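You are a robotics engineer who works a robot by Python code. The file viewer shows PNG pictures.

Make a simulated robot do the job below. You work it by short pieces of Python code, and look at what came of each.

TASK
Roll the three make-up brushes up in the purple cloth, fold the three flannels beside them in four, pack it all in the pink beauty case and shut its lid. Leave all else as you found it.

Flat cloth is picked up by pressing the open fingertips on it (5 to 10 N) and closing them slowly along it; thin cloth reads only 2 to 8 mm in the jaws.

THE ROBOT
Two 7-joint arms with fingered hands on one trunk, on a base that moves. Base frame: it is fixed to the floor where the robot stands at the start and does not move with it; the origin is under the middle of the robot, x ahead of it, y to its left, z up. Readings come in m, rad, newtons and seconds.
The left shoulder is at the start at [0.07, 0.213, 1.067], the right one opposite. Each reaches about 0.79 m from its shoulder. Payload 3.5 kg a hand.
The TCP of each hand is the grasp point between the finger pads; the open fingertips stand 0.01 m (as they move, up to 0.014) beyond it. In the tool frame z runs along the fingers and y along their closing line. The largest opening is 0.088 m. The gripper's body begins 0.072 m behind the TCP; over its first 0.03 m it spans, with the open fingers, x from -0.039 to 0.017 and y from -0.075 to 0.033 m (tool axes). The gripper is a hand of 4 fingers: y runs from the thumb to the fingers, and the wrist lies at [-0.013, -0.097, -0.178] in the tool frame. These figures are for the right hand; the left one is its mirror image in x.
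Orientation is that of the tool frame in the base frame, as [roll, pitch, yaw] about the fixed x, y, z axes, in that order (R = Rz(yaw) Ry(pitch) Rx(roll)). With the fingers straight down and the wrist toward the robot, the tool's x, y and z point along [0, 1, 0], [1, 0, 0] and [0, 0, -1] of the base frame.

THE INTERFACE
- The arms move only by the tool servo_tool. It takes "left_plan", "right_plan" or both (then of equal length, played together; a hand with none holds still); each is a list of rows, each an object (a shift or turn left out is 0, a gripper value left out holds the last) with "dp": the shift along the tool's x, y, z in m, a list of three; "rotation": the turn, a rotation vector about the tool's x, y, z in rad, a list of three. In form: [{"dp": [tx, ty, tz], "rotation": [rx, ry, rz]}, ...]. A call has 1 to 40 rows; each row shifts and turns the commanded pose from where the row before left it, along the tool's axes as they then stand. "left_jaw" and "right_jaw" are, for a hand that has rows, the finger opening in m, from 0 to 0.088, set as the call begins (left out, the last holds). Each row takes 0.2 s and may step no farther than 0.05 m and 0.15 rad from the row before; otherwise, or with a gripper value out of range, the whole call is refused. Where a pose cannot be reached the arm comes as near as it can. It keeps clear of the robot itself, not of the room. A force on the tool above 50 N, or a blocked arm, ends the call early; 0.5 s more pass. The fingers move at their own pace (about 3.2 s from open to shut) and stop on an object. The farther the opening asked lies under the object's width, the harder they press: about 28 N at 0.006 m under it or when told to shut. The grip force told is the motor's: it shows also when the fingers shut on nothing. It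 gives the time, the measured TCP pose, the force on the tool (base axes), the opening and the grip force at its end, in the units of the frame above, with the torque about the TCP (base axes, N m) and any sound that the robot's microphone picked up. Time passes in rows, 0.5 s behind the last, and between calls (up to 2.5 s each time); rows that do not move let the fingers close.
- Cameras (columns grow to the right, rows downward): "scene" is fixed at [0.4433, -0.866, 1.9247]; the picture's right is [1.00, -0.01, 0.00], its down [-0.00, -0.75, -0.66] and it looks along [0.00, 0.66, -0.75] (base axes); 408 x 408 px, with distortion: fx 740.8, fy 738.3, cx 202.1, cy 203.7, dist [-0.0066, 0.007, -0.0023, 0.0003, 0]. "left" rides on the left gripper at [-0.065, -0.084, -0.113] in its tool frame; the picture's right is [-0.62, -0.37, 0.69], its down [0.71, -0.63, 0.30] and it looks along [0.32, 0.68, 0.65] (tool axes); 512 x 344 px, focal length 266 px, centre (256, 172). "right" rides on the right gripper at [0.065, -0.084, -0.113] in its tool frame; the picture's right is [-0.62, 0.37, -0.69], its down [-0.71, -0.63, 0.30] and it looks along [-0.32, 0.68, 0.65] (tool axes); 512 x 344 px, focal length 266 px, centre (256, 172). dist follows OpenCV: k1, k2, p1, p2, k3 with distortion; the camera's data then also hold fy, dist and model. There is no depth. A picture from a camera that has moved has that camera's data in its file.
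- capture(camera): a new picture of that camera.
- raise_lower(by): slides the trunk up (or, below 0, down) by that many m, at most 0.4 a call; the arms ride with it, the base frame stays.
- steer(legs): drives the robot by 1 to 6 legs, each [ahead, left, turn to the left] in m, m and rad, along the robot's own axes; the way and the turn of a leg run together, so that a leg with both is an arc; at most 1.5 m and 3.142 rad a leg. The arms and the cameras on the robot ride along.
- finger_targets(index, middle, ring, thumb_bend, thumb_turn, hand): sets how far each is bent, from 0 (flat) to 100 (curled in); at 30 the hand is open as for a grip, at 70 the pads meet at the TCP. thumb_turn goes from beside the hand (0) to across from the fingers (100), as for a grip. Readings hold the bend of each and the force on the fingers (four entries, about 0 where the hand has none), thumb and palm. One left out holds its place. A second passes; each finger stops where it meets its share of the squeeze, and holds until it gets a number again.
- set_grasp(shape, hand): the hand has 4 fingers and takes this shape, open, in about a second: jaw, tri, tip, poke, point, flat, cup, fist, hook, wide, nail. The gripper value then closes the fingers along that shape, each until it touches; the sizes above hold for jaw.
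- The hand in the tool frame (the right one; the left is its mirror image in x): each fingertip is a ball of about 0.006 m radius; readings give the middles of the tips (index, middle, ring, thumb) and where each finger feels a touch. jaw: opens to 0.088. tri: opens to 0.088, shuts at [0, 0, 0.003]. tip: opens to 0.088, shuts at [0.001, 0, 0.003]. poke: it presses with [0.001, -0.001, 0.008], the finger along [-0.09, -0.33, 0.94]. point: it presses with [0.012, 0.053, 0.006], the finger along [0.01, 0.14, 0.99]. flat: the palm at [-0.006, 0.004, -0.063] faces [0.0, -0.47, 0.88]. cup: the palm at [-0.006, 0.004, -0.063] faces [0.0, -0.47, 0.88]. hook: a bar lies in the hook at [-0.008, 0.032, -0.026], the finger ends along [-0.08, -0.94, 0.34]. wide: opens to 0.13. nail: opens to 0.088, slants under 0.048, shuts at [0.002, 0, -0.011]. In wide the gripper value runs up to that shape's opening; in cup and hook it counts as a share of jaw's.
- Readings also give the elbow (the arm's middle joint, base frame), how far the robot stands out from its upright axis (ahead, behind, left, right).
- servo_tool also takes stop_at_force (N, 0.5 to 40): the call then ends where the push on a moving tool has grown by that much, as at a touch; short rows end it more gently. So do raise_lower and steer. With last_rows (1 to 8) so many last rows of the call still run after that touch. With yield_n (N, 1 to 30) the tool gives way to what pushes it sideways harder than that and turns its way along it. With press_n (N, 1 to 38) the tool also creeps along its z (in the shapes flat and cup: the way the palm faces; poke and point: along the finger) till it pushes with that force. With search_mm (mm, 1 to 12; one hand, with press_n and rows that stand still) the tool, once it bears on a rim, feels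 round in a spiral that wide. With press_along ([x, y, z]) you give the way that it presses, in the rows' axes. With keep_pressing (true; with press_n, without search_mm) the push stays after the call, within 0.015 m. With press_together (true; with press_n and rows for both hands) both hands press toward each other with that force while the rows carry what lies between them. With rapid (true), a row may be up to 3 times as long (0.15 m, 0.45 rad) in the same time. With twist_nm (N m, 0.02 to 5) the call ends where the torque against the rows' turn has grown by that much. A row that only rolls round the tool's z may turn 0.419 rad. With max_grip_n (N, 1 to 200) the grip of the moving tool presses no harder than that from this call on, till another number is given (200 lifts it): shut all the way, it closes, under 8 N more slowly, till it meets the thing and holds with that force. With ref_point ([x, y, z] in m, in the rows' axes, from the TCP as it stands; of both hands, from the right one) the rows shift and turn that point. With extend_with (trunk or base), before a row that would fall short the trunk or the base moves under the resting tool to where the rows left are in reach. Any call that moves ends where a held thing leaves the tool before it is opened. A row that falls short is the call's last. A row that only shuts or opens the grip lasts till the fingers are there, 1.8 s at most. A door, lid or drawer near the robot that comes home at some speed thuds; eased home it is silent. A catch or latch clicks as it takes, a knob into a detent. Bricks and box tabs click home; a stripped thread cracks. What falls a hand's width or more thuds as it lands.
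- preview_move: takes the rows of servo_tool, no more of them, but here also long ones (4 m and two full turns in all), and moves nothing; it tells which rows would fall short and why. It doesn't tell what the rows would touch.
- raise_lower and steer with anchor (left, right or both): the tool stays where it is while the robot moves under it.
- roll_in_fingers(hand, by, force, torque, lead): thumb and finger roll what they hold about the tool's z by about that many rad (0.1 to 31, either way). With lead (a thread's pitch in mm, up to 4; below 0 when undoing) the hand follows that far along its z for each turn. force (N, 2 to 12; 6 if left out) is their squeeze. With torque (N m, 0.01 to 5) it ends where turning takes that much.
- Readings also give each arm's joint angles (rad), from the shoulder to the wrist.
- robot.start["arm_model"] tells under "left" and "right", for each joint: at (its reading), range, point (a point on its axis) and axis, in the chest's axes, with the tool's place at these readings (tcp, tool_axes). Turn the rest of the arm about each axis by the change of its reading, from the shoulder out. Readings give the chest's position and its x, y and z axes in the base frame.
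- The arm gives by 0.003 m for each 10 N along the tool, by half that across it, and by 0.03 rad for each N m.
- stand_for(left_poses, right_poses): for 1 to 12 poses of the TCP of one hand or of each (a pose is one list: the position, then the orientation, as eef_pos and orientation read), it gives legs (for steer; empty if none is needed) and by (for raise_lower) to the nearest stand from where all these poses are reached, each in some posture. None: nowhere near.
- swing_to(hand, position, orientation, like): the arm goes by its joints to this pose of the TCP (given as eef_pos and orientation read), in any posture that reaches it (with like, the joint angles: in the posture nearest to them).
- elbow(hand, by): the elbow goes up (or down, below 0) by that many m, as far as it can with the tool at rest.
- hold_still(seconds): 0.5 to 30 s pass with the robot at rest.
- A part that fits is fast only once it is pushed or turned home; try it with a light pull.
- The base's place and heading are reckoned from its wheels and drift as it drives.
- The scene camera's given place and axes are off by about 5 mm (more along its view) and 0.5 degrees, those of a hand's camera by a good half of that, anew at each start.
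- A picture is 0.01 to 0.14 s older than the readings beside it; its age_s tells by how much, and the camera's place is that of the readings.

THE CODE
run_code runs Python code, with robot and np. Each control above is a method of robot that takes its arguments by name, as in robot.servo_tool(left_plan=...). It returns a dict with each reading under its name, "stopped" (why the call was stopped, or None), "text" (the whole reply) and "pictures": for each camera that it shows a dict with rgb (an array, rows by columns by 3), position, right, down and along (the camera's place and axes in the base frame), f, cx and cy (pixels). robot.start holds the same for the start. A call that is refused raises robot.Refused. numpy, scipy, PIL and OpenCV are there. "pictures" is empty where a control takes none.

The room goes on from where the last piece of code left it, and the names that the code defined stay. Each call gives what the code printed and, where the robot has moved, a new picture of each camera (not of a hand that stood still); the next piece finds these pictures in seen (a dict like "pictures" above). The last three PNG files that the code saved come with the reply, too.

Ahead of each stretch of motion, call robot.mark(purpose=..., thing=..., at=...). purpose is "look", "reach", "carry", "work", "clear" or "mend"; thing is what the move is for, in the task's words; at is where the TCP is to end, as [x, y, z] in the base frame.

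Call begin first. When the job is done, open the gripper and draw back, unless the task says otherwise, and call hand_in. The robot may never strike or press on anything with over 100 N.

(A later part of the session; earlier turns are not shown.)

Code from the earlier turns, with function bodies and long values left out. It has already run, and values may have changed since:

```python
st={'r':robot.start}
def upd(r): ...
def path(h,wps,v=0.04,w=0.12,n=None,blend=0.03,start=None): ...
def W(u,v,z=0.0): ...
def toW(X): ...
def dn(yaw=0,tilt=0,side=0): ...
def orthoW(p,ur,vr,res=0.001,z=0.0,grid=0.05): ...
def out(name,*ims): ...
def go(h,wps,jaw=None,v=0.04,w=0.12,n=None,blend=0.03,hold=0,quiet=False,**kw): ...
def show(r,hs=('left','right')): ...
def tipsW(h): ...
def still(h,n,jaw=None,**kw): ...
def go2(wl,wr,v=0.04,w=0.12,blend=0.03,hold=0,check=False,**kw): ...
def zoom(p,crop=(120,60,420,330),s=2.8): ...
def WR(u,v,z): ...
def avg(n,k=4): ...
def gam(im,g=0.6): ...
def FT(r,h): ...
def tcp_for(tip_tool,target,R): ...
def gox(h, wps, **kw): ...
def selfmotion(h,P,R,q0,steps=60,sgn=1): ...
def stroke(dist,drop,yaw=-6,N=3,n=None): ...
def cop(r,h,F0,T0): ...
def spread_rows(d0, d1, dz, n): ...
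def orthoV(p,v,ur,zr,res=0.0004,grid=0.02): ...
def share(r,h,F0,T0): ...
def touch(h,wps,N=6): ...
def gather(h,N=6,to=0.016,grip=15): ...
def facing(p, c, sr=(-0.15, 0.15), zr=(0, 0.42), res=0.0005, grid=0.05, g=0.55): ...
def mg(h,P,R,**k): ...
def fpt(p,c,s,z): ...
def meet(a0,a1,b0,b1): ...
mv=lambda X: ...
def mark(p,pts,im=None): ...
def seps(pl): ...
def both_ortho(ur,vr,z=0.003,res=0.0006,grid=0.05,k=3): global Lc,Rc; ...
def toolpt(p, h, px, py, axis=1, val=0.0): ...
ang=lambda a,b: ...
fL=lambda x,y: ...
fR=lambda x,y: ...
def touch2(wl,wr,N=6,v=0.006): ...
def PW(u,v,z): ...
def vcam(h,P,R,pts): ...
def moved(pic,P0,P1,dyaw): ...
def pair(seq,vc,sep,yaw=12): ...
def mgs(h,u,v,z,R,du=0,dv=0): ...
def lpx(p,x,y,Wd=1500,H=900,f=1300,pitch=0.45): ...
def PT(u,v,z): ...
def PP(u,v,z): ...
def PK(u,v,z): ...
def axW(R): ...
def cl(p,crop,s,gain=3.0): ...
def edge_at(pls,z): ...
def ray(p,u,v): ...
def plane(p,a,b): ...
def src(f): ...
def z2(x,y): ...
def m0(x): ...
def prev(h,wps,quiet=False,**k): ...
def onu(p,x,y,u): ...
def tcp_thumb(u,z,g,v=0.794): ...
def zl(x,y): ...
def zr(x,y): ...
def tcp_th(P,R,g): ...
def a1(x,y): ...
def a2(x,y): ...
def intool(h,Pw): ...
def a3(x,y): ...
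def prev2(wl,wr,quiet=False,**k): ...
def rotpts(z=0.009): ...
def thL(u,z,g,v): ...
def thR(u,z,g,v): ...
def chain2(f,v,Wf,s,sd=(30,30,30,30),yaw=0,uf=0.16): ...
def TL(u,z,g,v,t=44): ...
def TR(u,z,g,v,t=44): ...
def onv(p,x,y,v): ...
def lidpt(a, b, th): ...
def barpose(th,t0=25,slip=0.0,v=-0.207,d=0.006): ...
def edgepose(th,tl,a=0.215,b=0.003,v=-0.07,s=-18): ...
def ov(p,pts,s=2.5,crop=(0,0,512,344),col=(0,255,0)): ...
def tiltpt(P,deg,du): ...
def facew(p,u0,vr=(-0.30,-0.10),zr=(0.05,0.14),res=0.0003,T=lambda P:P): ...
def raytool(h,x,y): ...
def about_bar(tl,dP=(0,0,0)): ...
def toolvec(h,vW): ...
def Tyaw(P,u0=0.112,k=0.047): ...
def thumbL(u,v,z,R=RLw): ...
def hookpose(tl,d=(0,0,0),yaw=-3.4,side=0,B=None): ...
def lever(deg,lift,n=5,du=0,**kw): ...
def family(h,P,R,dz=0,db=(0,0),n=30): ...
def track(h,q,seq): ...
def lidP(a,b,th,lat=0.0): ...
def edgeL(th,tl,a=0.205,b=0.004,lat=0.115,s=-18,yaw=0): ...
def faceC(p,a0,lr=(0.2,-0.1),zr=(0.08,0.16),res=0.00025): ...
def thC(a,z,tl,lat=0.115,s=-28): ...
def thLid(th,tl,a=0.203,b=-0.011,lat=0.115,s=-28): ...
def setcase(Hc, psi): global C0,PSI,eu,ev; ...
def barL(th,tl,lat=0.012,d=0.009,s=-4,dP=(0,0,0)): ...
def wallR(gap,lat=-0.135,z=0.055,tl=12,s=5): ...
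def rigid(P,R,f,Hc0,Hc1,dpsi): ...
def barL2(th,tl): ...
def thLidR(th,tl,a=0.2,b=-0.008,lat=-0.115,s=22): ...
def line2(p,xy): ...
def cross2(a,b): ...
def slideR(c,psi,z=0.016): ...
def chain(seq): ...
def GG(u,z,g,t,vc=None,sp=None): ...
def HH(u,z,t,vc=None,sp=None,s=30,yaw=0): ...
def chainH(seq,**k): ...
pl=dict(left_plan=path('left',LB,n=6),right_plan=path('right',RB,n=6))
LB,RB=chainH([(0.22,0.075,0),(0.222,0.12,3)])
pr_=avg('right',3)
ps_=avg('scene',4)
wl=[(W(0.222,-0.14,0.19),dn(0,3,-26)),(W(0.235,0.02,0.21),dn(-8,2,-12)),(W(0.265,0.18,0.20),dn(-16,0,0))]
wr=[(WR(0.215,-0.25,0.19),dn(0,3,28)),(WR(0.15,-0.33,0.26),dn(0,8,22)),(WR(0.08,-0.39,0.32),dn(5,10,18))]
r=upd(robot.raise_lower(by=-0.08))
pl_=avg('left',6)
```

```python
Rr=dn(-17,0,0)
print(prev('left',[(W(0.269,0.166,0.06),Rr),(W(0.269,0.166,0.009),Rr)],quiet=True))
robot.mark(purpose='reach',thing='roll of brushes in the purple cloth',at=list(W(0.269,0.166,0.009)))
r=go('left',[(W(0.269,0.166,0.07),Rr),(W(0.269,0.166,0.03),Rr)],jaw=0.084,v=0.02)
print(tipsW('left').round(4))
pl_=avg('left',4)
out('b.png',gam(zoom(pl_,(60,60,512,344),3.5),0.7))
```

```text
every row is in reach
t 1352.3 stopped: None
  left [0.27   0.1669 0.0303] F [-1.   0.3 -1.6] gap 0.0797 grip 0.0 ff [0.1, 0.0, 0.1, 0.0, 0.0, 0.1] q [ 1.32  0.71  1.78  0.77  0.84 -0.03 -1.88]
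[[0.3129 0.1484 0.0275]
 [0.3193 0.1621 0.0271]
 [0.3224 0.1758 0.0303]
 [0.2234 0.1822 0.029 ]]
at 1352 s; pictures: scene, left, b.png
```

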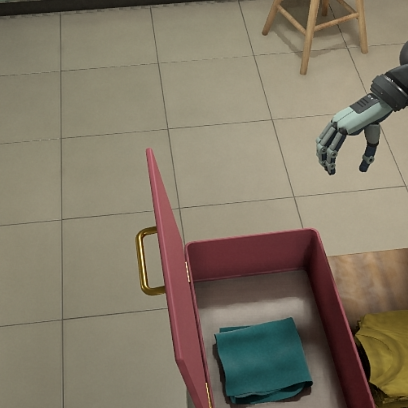

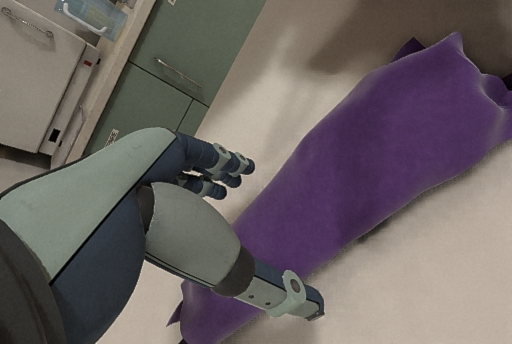

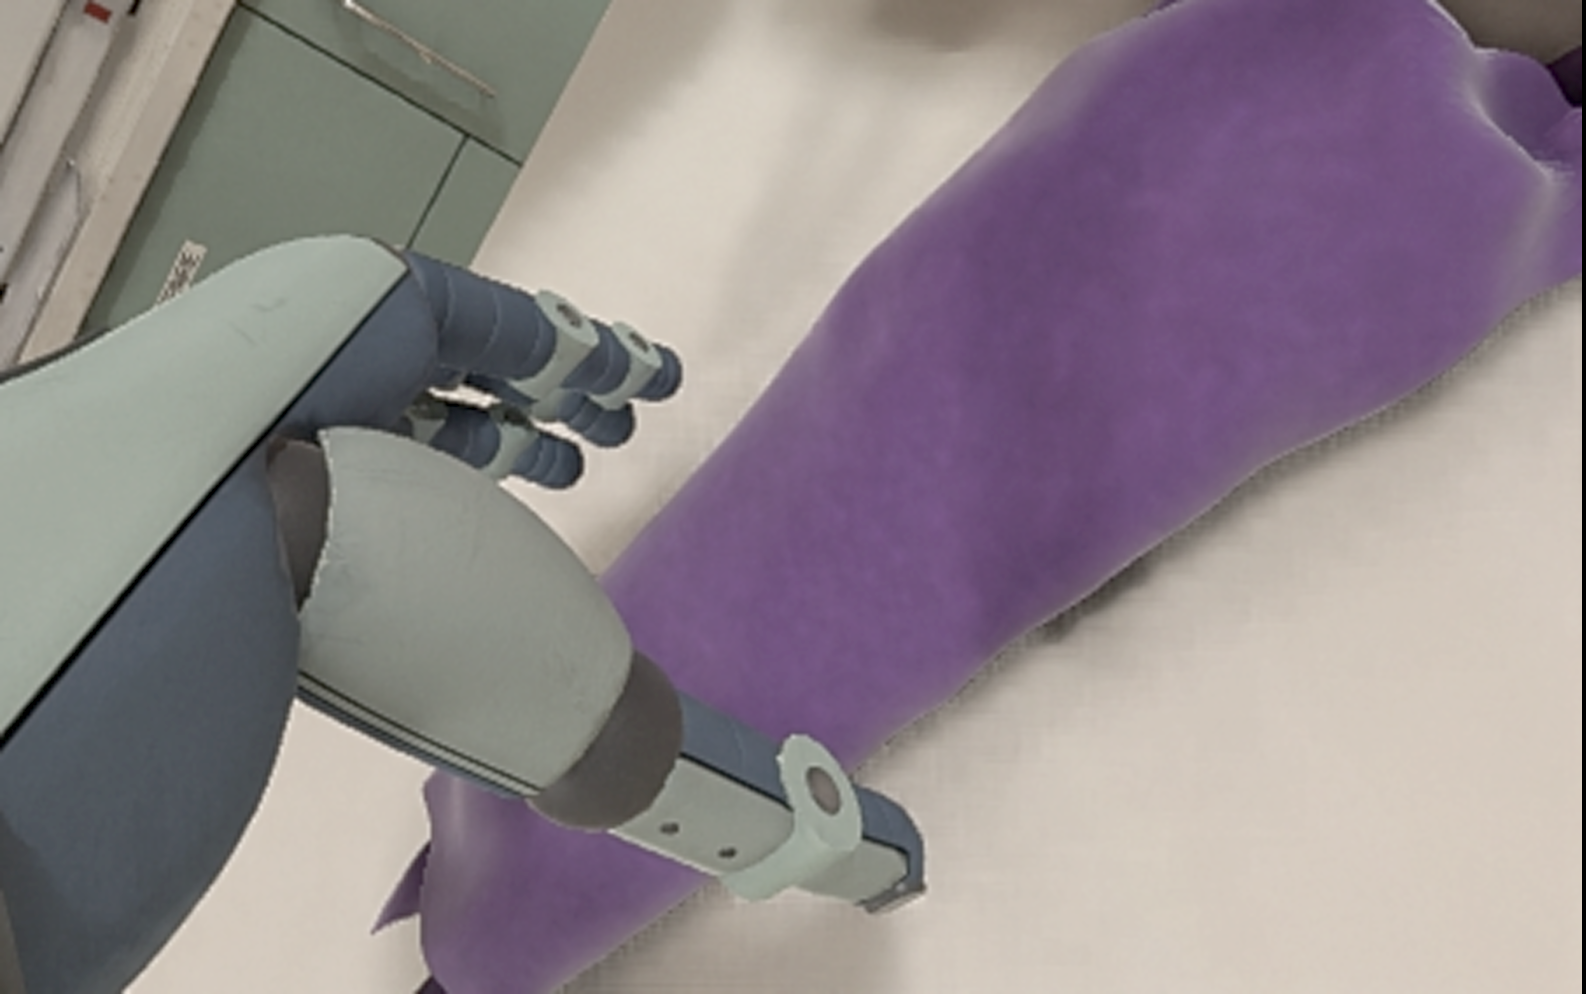

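```python
r=go('left',[(W(0.269,0.166,0.004),Rr)],v=0.005,stop_at_force=2.5)
r=still('left',16,jaw=0.0,press_n=2.5,max_grip_n=12)
print(tipsW('left').round(4))
pl_=avg('left',4)
out('b.png',gam(zoom(pl_,(60,30,512,344),3.3),0.7))
```

```text
t 1354.4 stopped: stopped in row 7 (left hand): the force on the tool changed by as much as was asked; the commanded pose now lies on the row's line, as far along as the tool got
  left [0.2697 0.1664 0.0077] F [-1.   0.6 -0.6] gap 0.0805 grip 0.1 ff [0.0, 1.2, 0.1, 0.0, 0.0, 0.1] q [ 1.28  0.7   1.75  0.74  0.77 -0.05 -1.89]
t 1361.9 stopped: None
  left [0.2702 0.1663 0.0089] F [0.1 0.7 2. ] gap 0.0038 grip 11.7 ff [0.0, 0.2, 0.0, 0.0, 1.4, 0.0] q [ 1.28  0.69  1.74  0.74  0.77 -0.05 -1.88]
[[0.2684 0.1591 0.0056]
 [0.2746 0.1744 0.0048]
 [0.2915 0.1835 0.0106]
 [0.2471 0.1747 0.0059]]
at 1362 s; pictures: scene, left, b.png
```

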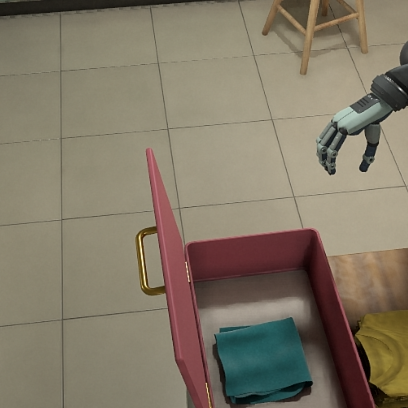

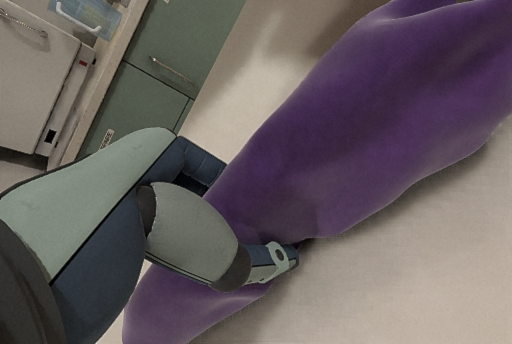

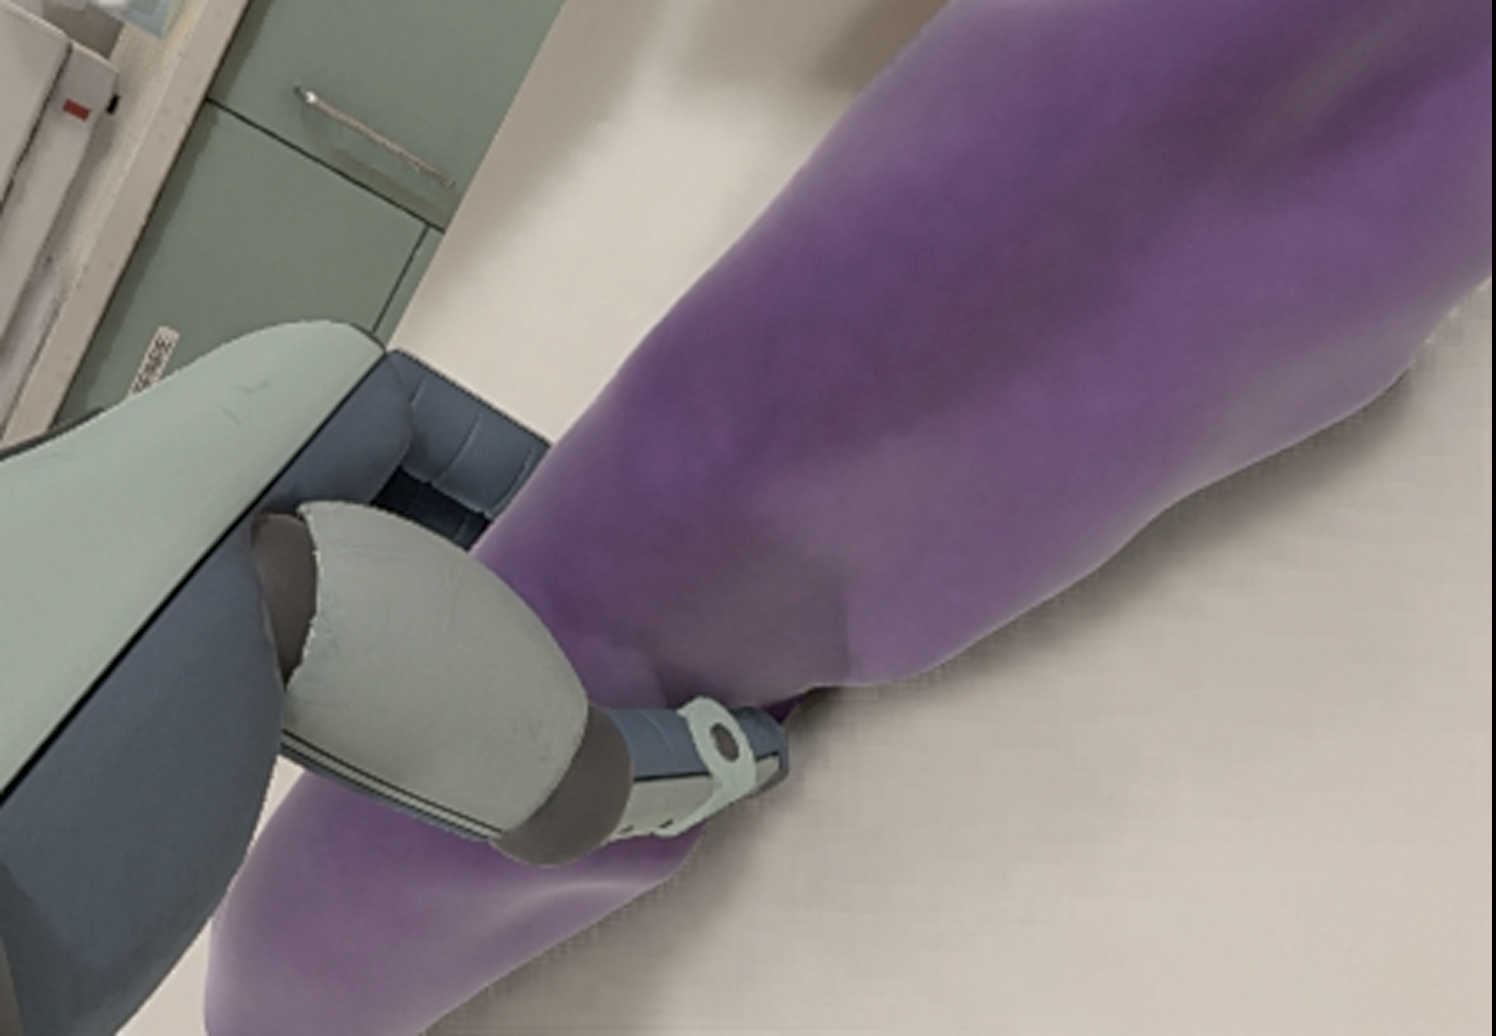

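```python
robot.mark(purpose='carry',thing='roll of brushes in the purple cloth',at=list(W(0.262,0.16,0.075)))
r=go('left',[(W(0.269,0.166,0.035),Rr),(W(0.262,0.16,0.075),dn(-15,0,0))],v=0.008)
print(tipsW('left').round(4))
pl_=avg('left',2);pr_=avg('right',2)
out('b.png',gam(zoom(pl_,(60,0,512,344),3),0.7))
```

```text
t 1364.8 stopped: None
  left [0.2614 0.16   0.0731] F [-0.9  0.3 -2.6] gap 0.0035 grip 12.0 ff [0.1, 0.1, 0.0, 0.1, 1.3, 0.0] q [ 1.39  0.8   1.77  0.97  0.91  0.06 -1.73]
[[0.2599 0.1527 0.0699]
 [0.2659 0.1671 0.0685]
 [0.282  0.1781 0.0745]
 [0.2405 0.1678 0.0705]]
at 1365 s; pictures: scene, left, b.png
```

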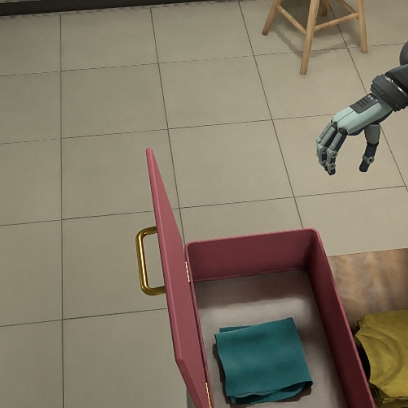

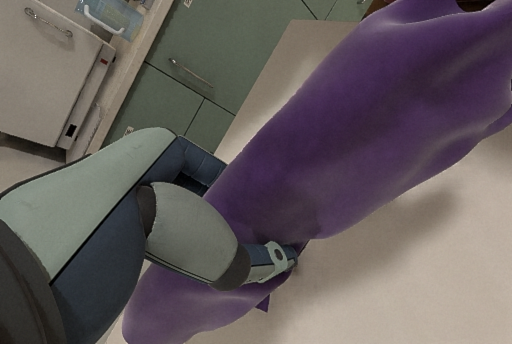

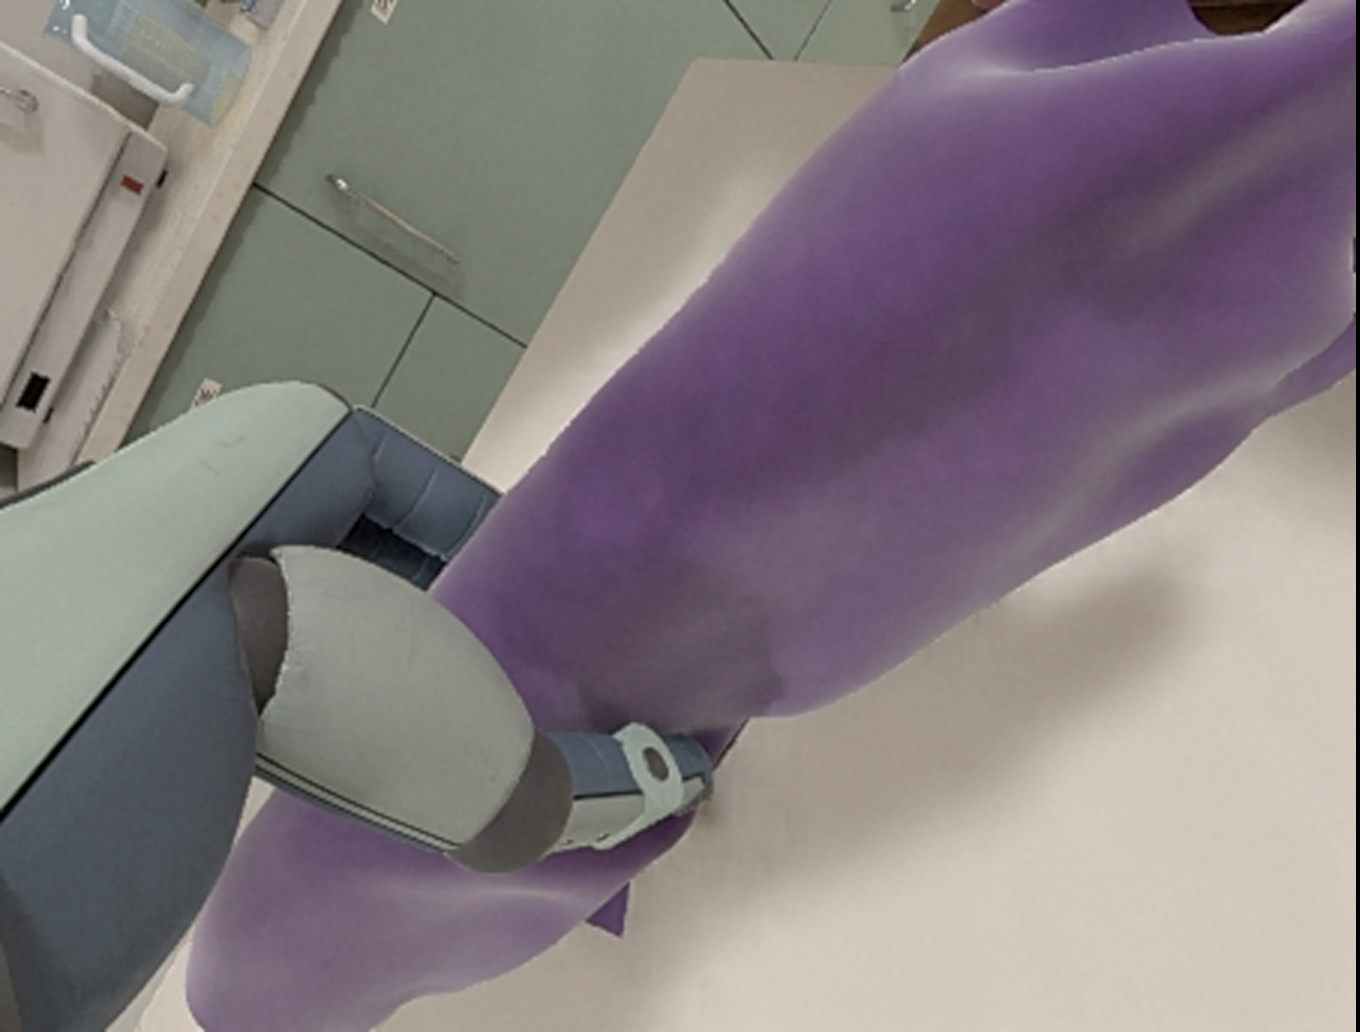

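```python
car=[(W(0.252,0.145,0.15),dn(-13,0,0)),(W(0.225,0.05,0.20),dn(-9,-2,0)),(W(0.20,-0.09,0.20),dn(-3,-6,0)),(W(0.19,-0.185,0.18),dn(0,-9,0))]
dwn=[(W(0.185,-0.185,0.10),dn(0,-12,0)),(W(0.175,-0.185,0.05),dn(0,-18,0)),(W(0.158,-0.185,0.018),dn(0,-23,0))]
print(prev('left',car+dwn,v=0.03,quiet=True))
t=robot.preview_move(left_plan=path('left',car+dwn,v=0.03))['text'];print(t[:500])
```

```text
every row is in reach
every row is in reach
left fingertips at the last pose, as now bent (base frame): [[0.637, -0.233, 0.857], [0.638, -0.249, 0.855], [0.627, -0.265, 0.856], [0.661, -0.24, 0.867]]
at 1365 s; pictures: scene
```

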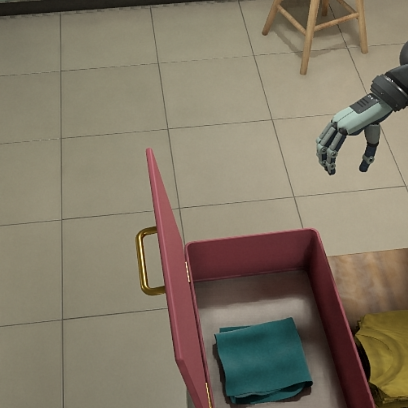

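```python
robot.mark(purpose='carry',thing='roll of brushes in the purple cloth',at=list(dwn[-1][0]))
r=go('left',car+[(W(0.187,-0.185,0.135),dn(0,-11,0))],v=0.024,w=0.06)
print(tipsW('left').round(4))
pl_=avg('left',2);pr_=avg('right',4);ps_=avg('scene',4)
out('b.png',gam(zoom(pr_,(0,0,260,260),3.5),0.7),gam(zoom(ps_,(170,190,408,408),4),0.7))
```

```text
t 1370.1 stopped: None
  left [ 0.186  -0.1856  0.1349] F [-0.6  0.3 -2.4] gap 0.0035 grip 12.2 ff [0.2, 0.2, 0.0, 0.0, 1.3, 0.1] q [ 1.85  0.04  1.24  1.21  1.2   0.05 -0.38]
[[ 0.1858 -0.193   0.1317]
 [ 0.1876 -0.1776  0.1299]
 [ 0.2014 -0.1628  0.1336]
 [ 0.1637 -0.1833  0.1364]]
at 1372 s; pictures: scene, left, b.png
```

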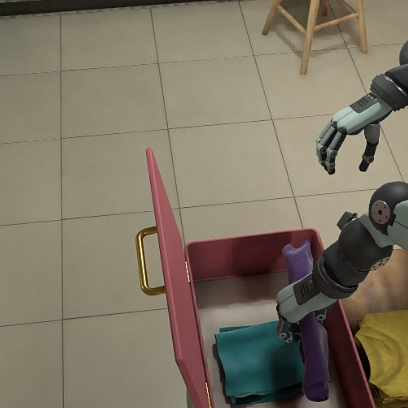

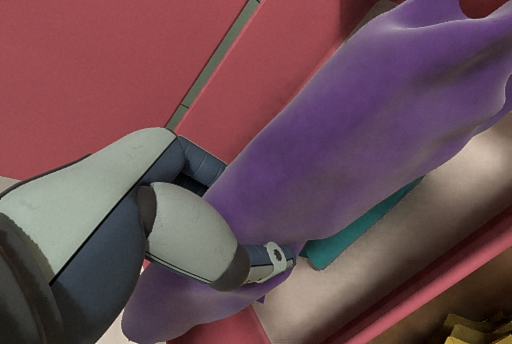

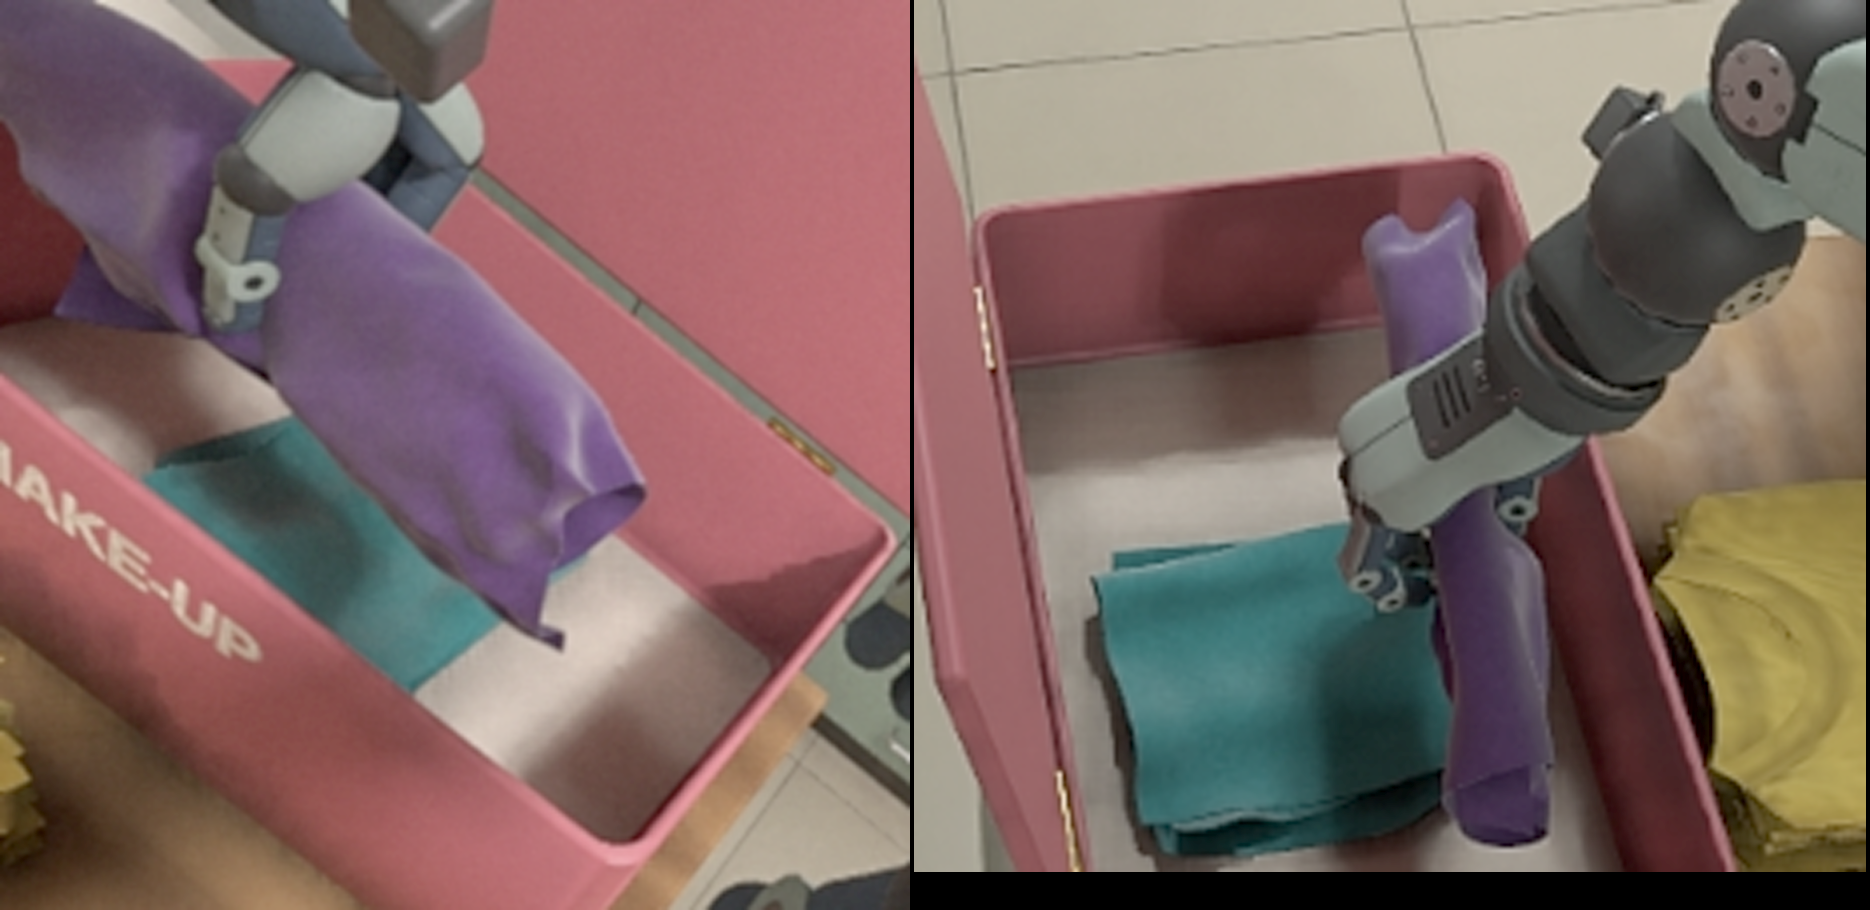

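```python
dwn=[(W(0.183,-0.188,0.09),dn(0,-13,0)),(W(0.178,-0.19,0.06),dn(0,-15,0))]
r=go('left',dwn,v=0.015,w=0.05,quiet=True)
dwn=[(W(0.164,-0.19,0.04),dn(0,-18,0)),(W(0.157,-0.19,0.028),dn(0,-19,0)),(W(0.156,-0.19,0.019),dn(0,-19,0))]
r=go('left',dwn,v=0.006,w=0.05,blend=0.008,stop_at_force=2.5)
print(tipsW('left').round(4))
pl_=avg('left',2);pr_=avg('right',4);ps_=avg('scene',4)
out('b.png',gam(zoom(pr_,(0,0,260,260),3.5),0.7),gam(zoom(ps_,(170,190,408,408),4),0.7))
```

```text
t 1376.3 stopped: stopped in row 10 (left hand): the force on the tool changed by as much as was asked; the commanded pose now lies on the row's line, as far along as the tool got
  left [ 0.1563 -0.189   0.0211] F [-0.8  0.  -2.2] gap 0.0035 grip 12.0 ff [0.2, 0.1, 0.0, 0.0, 1.6, 0.0] q [ 1.63 -0.    1.18  1.11  1.1   0.07 -0.41]
[[ 0.1557 -0.1964  0.018 ]
 [ 0.1568 -0.1813  0.0167]
 [ 0.1683 -0.166   0.0168]
 [ 0.1335 -0.1871  0.0254]]
at 1377 s; pictures: scene, left, b.png
```

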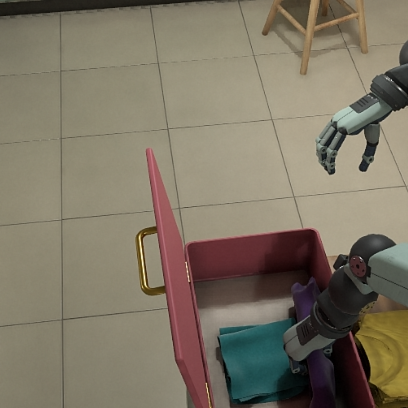

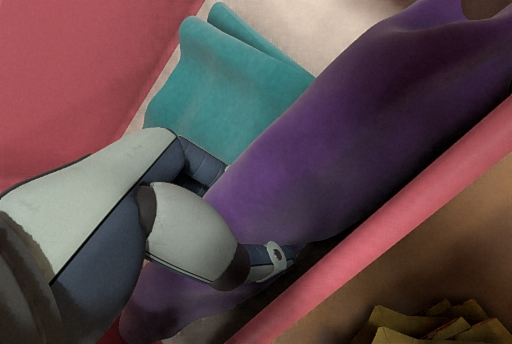

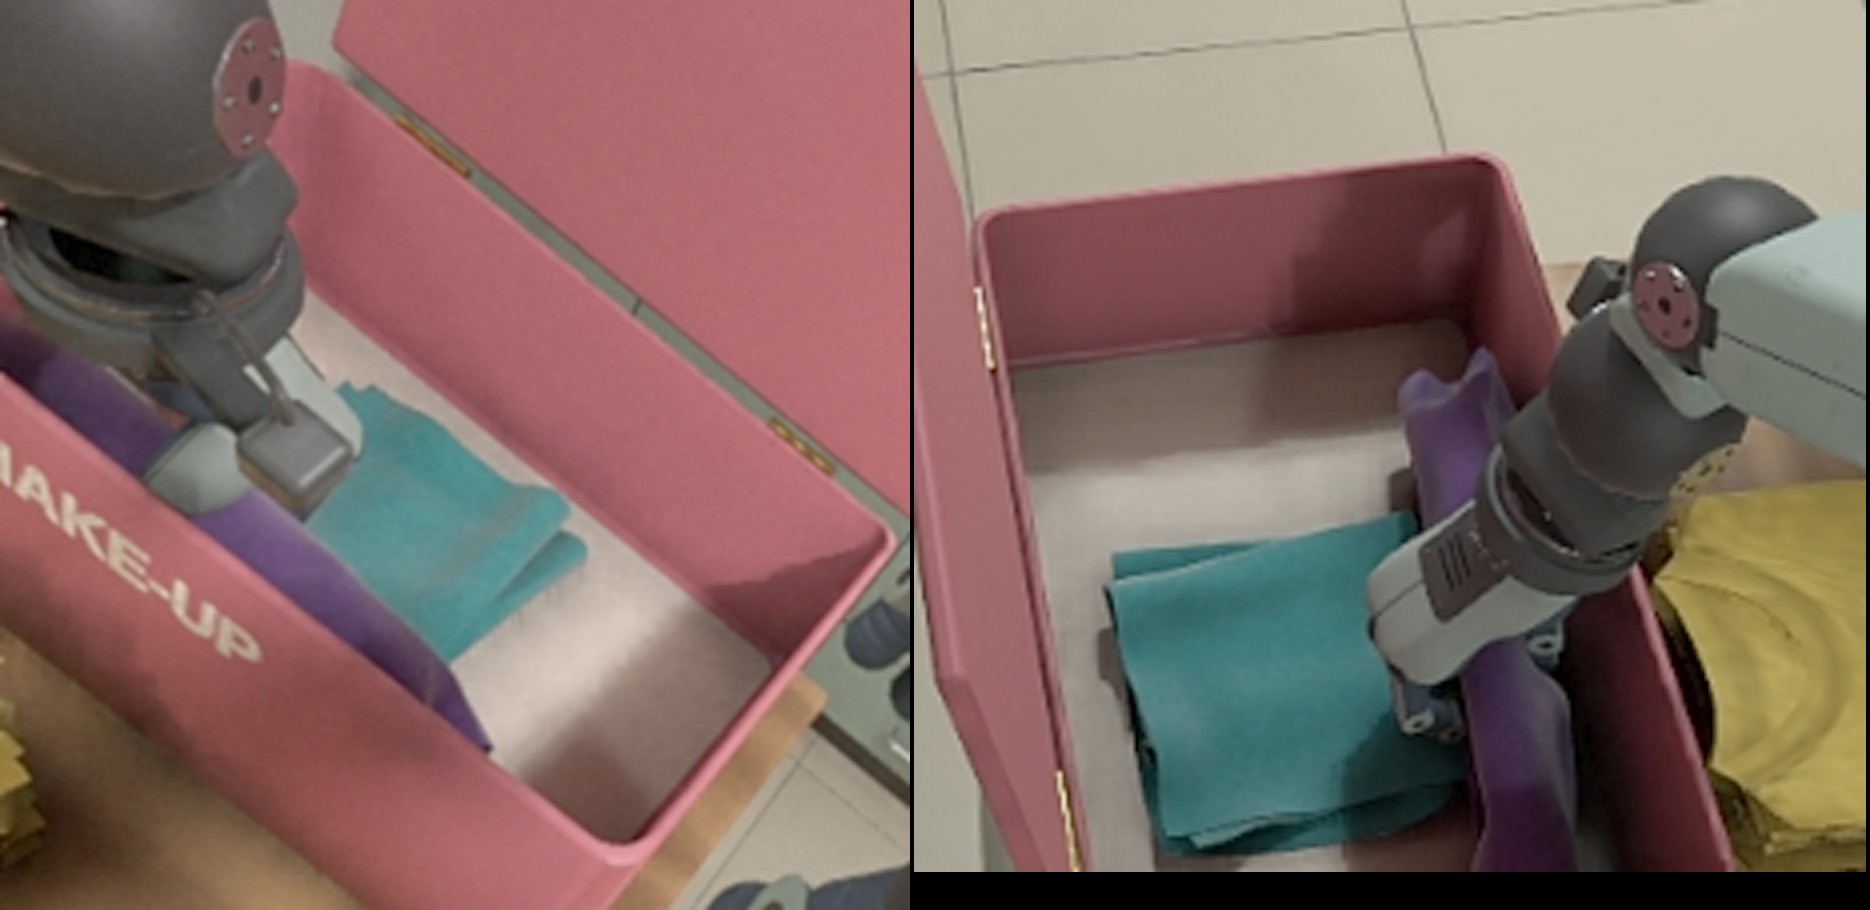

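```python
robot.mark(purpose='clear',thing='roll of brushes in the purple cloth',at=list(W(0.165,-0.189,0.029)))
r=gox('left',[(W(0.165,-0.189,0.029),dn(0,-15,0))],n=9,jaw=0.056,hold=2)
print(tipsW('left').round(4))
pl_=avg('left',2);pr_=avg('right',4);ps_=avg('scene',4)
out('b.png',gam(zoom(pr_,(0,0,260,260),3.5),0.7),gam(zoom(ps_,(170,190,408,408),4),0.7))
out('a.png',gam(zoom(pl_,(60,0,512,344),3),0.6))
```

```text
t 1379.9 stopped: None
  left [ 0.1648 -0.1894  0.0292] F [-0.4  0.1 -2. ] gap 0.0572 grip 0.0 ff [0.0, 0.1, 0.0, 0.0, 0.0, 0.0] q [ 1.65  0.01  1.17  1.16  1.09  0.13 -0.38]
[[ 0.1952 -0.1953  0.0167]
 [ 0.1976 -0.1808  0.0176]
 [ 0.1982 -0.1666  0.0198]
 [ 0.1306 -0.1881  0.035 ]]
at 1380 s; pictures: scene, left, b.png, a.png
```

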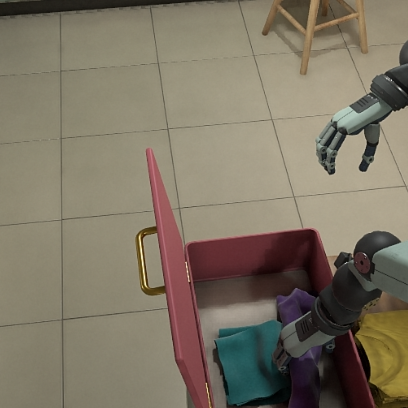

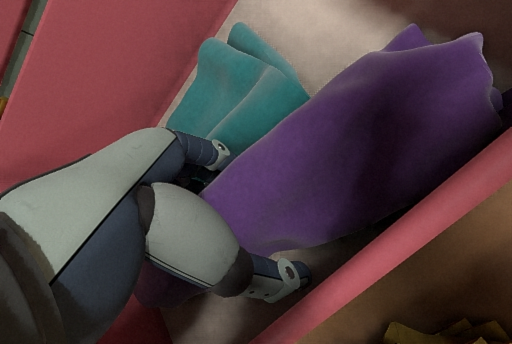

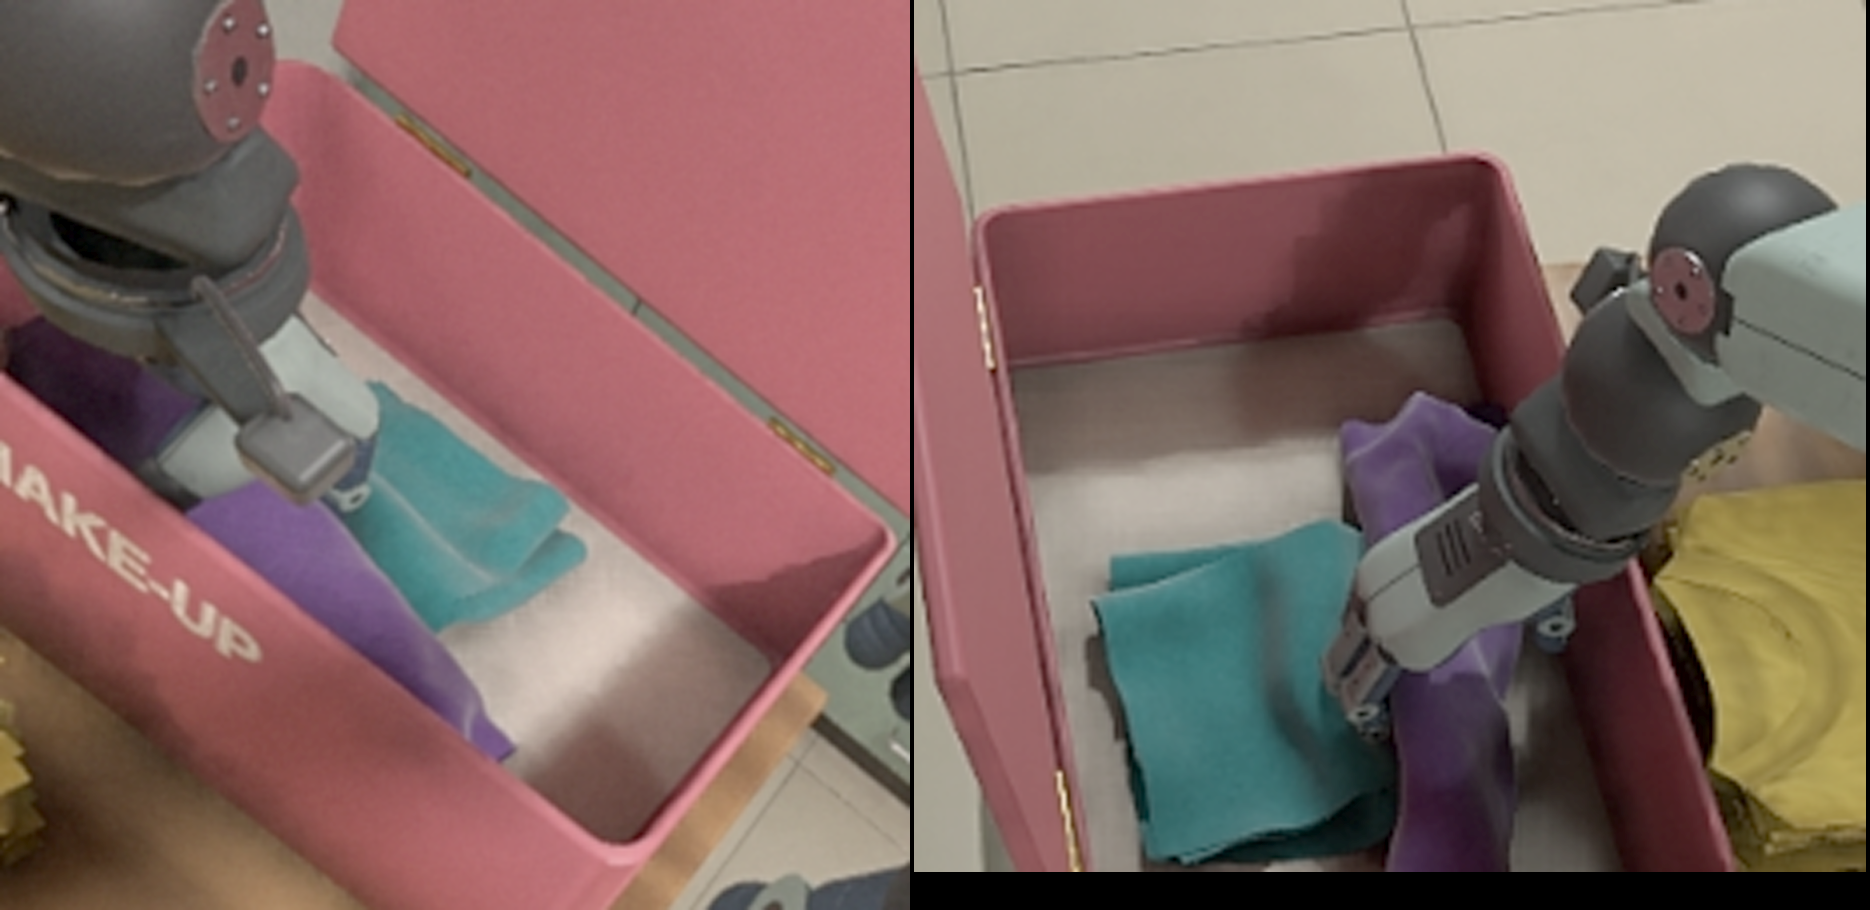

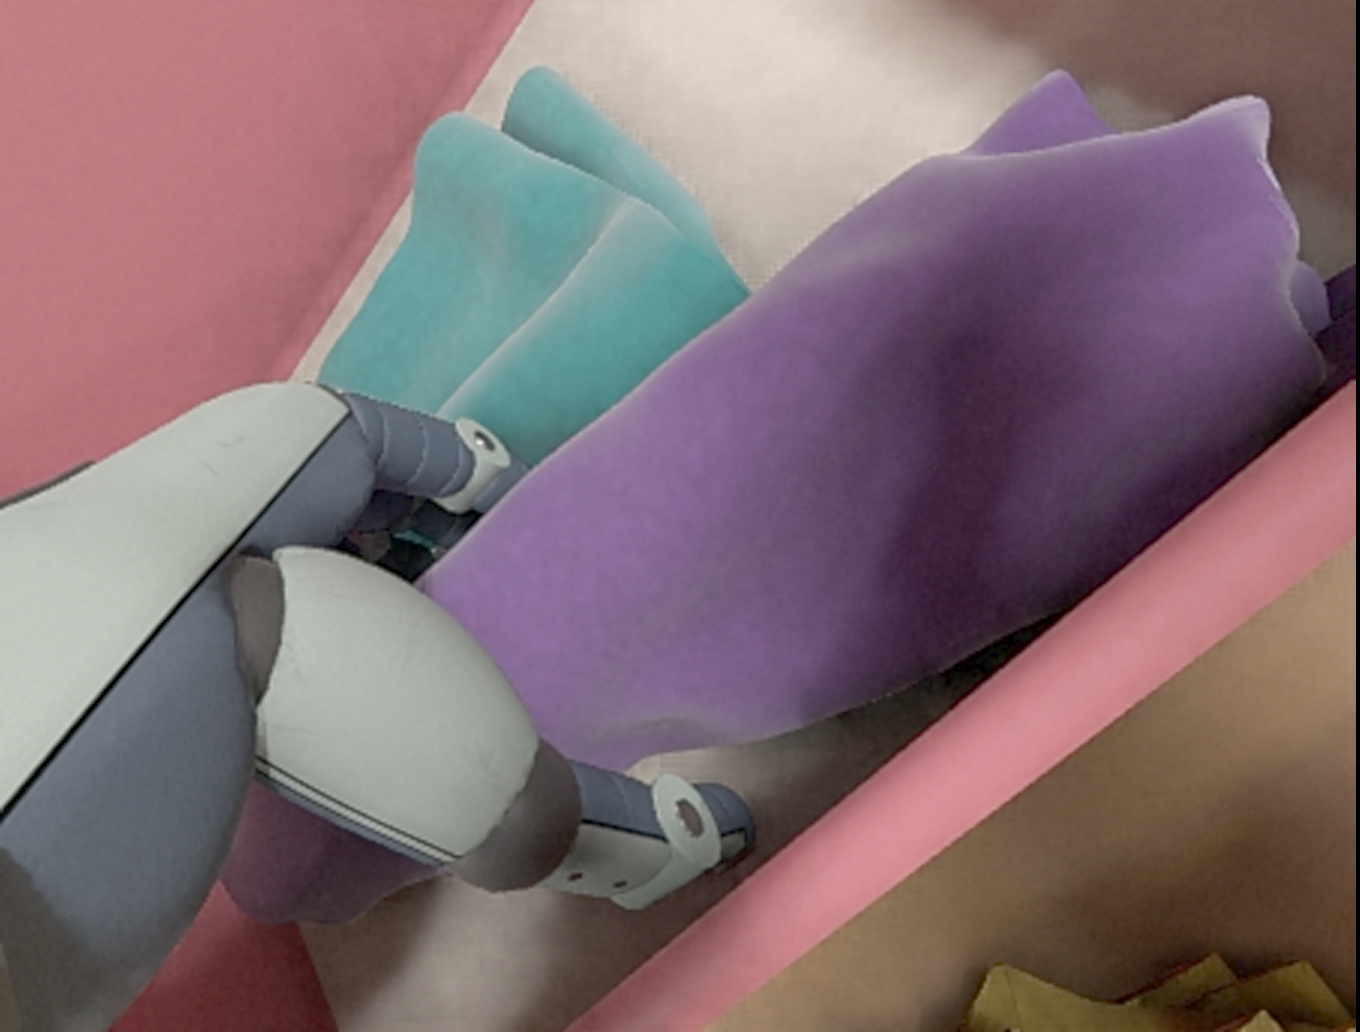

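```python
robot.mark(purpose='clear',thing='roll of brushes in the purple cloth',at=list(W(0.185,-0.189,0.15)))
r=gox('left',[(W(0.178,-0.189,0.052),dn(0,-14,0))],n=7,jaw=0.08)
r=gox('left',[(W(0.183,-0.189,0.09),dn(0,-11,0)),(W(0.185,-0.185,0.165),dn(0,-5,0))],v=0.02)
pl_=avg('left',4);pr_=avg('right',4);ps_=avg('scene',4)
out('b.png',gam(zoom(pr_,(0,0,260,260),3.5),0.7),gam(zoom(ps_,(170,190,408,408),4),0.7))
out('a.png',gam(orthoW(pl_,(0.1,0.36),(-0.38,-0.02),0.0003,0.025),0.6))
```

```text
t 1381.5 stopped: None
  left [ 0.1784 -0.1892  0.0515] F [-0.8  0.1 -1.9] gap 0.0791 grip 0.2 ff [0.0, 0.0, 0.1, 0.0, 0.0, 0.0] q [ 1.69  0.    1.18  1.13  1.1   0.1  -0.4 ]
t 1383.7 stopped: None
  left [ 0.1849 -0.1846  0.1652] F [-0.7  0.2 -1.9] gap 0.0791 grip 0.1 ff [0.0, 0.0, 0.0, 0.0, 0.1, 0.0] q [ 1.92  0.09  1.28  1.35  1.22  0.14 -0.3 ]
at 1384 s; pictures: scene, left, b.png, a.png
```

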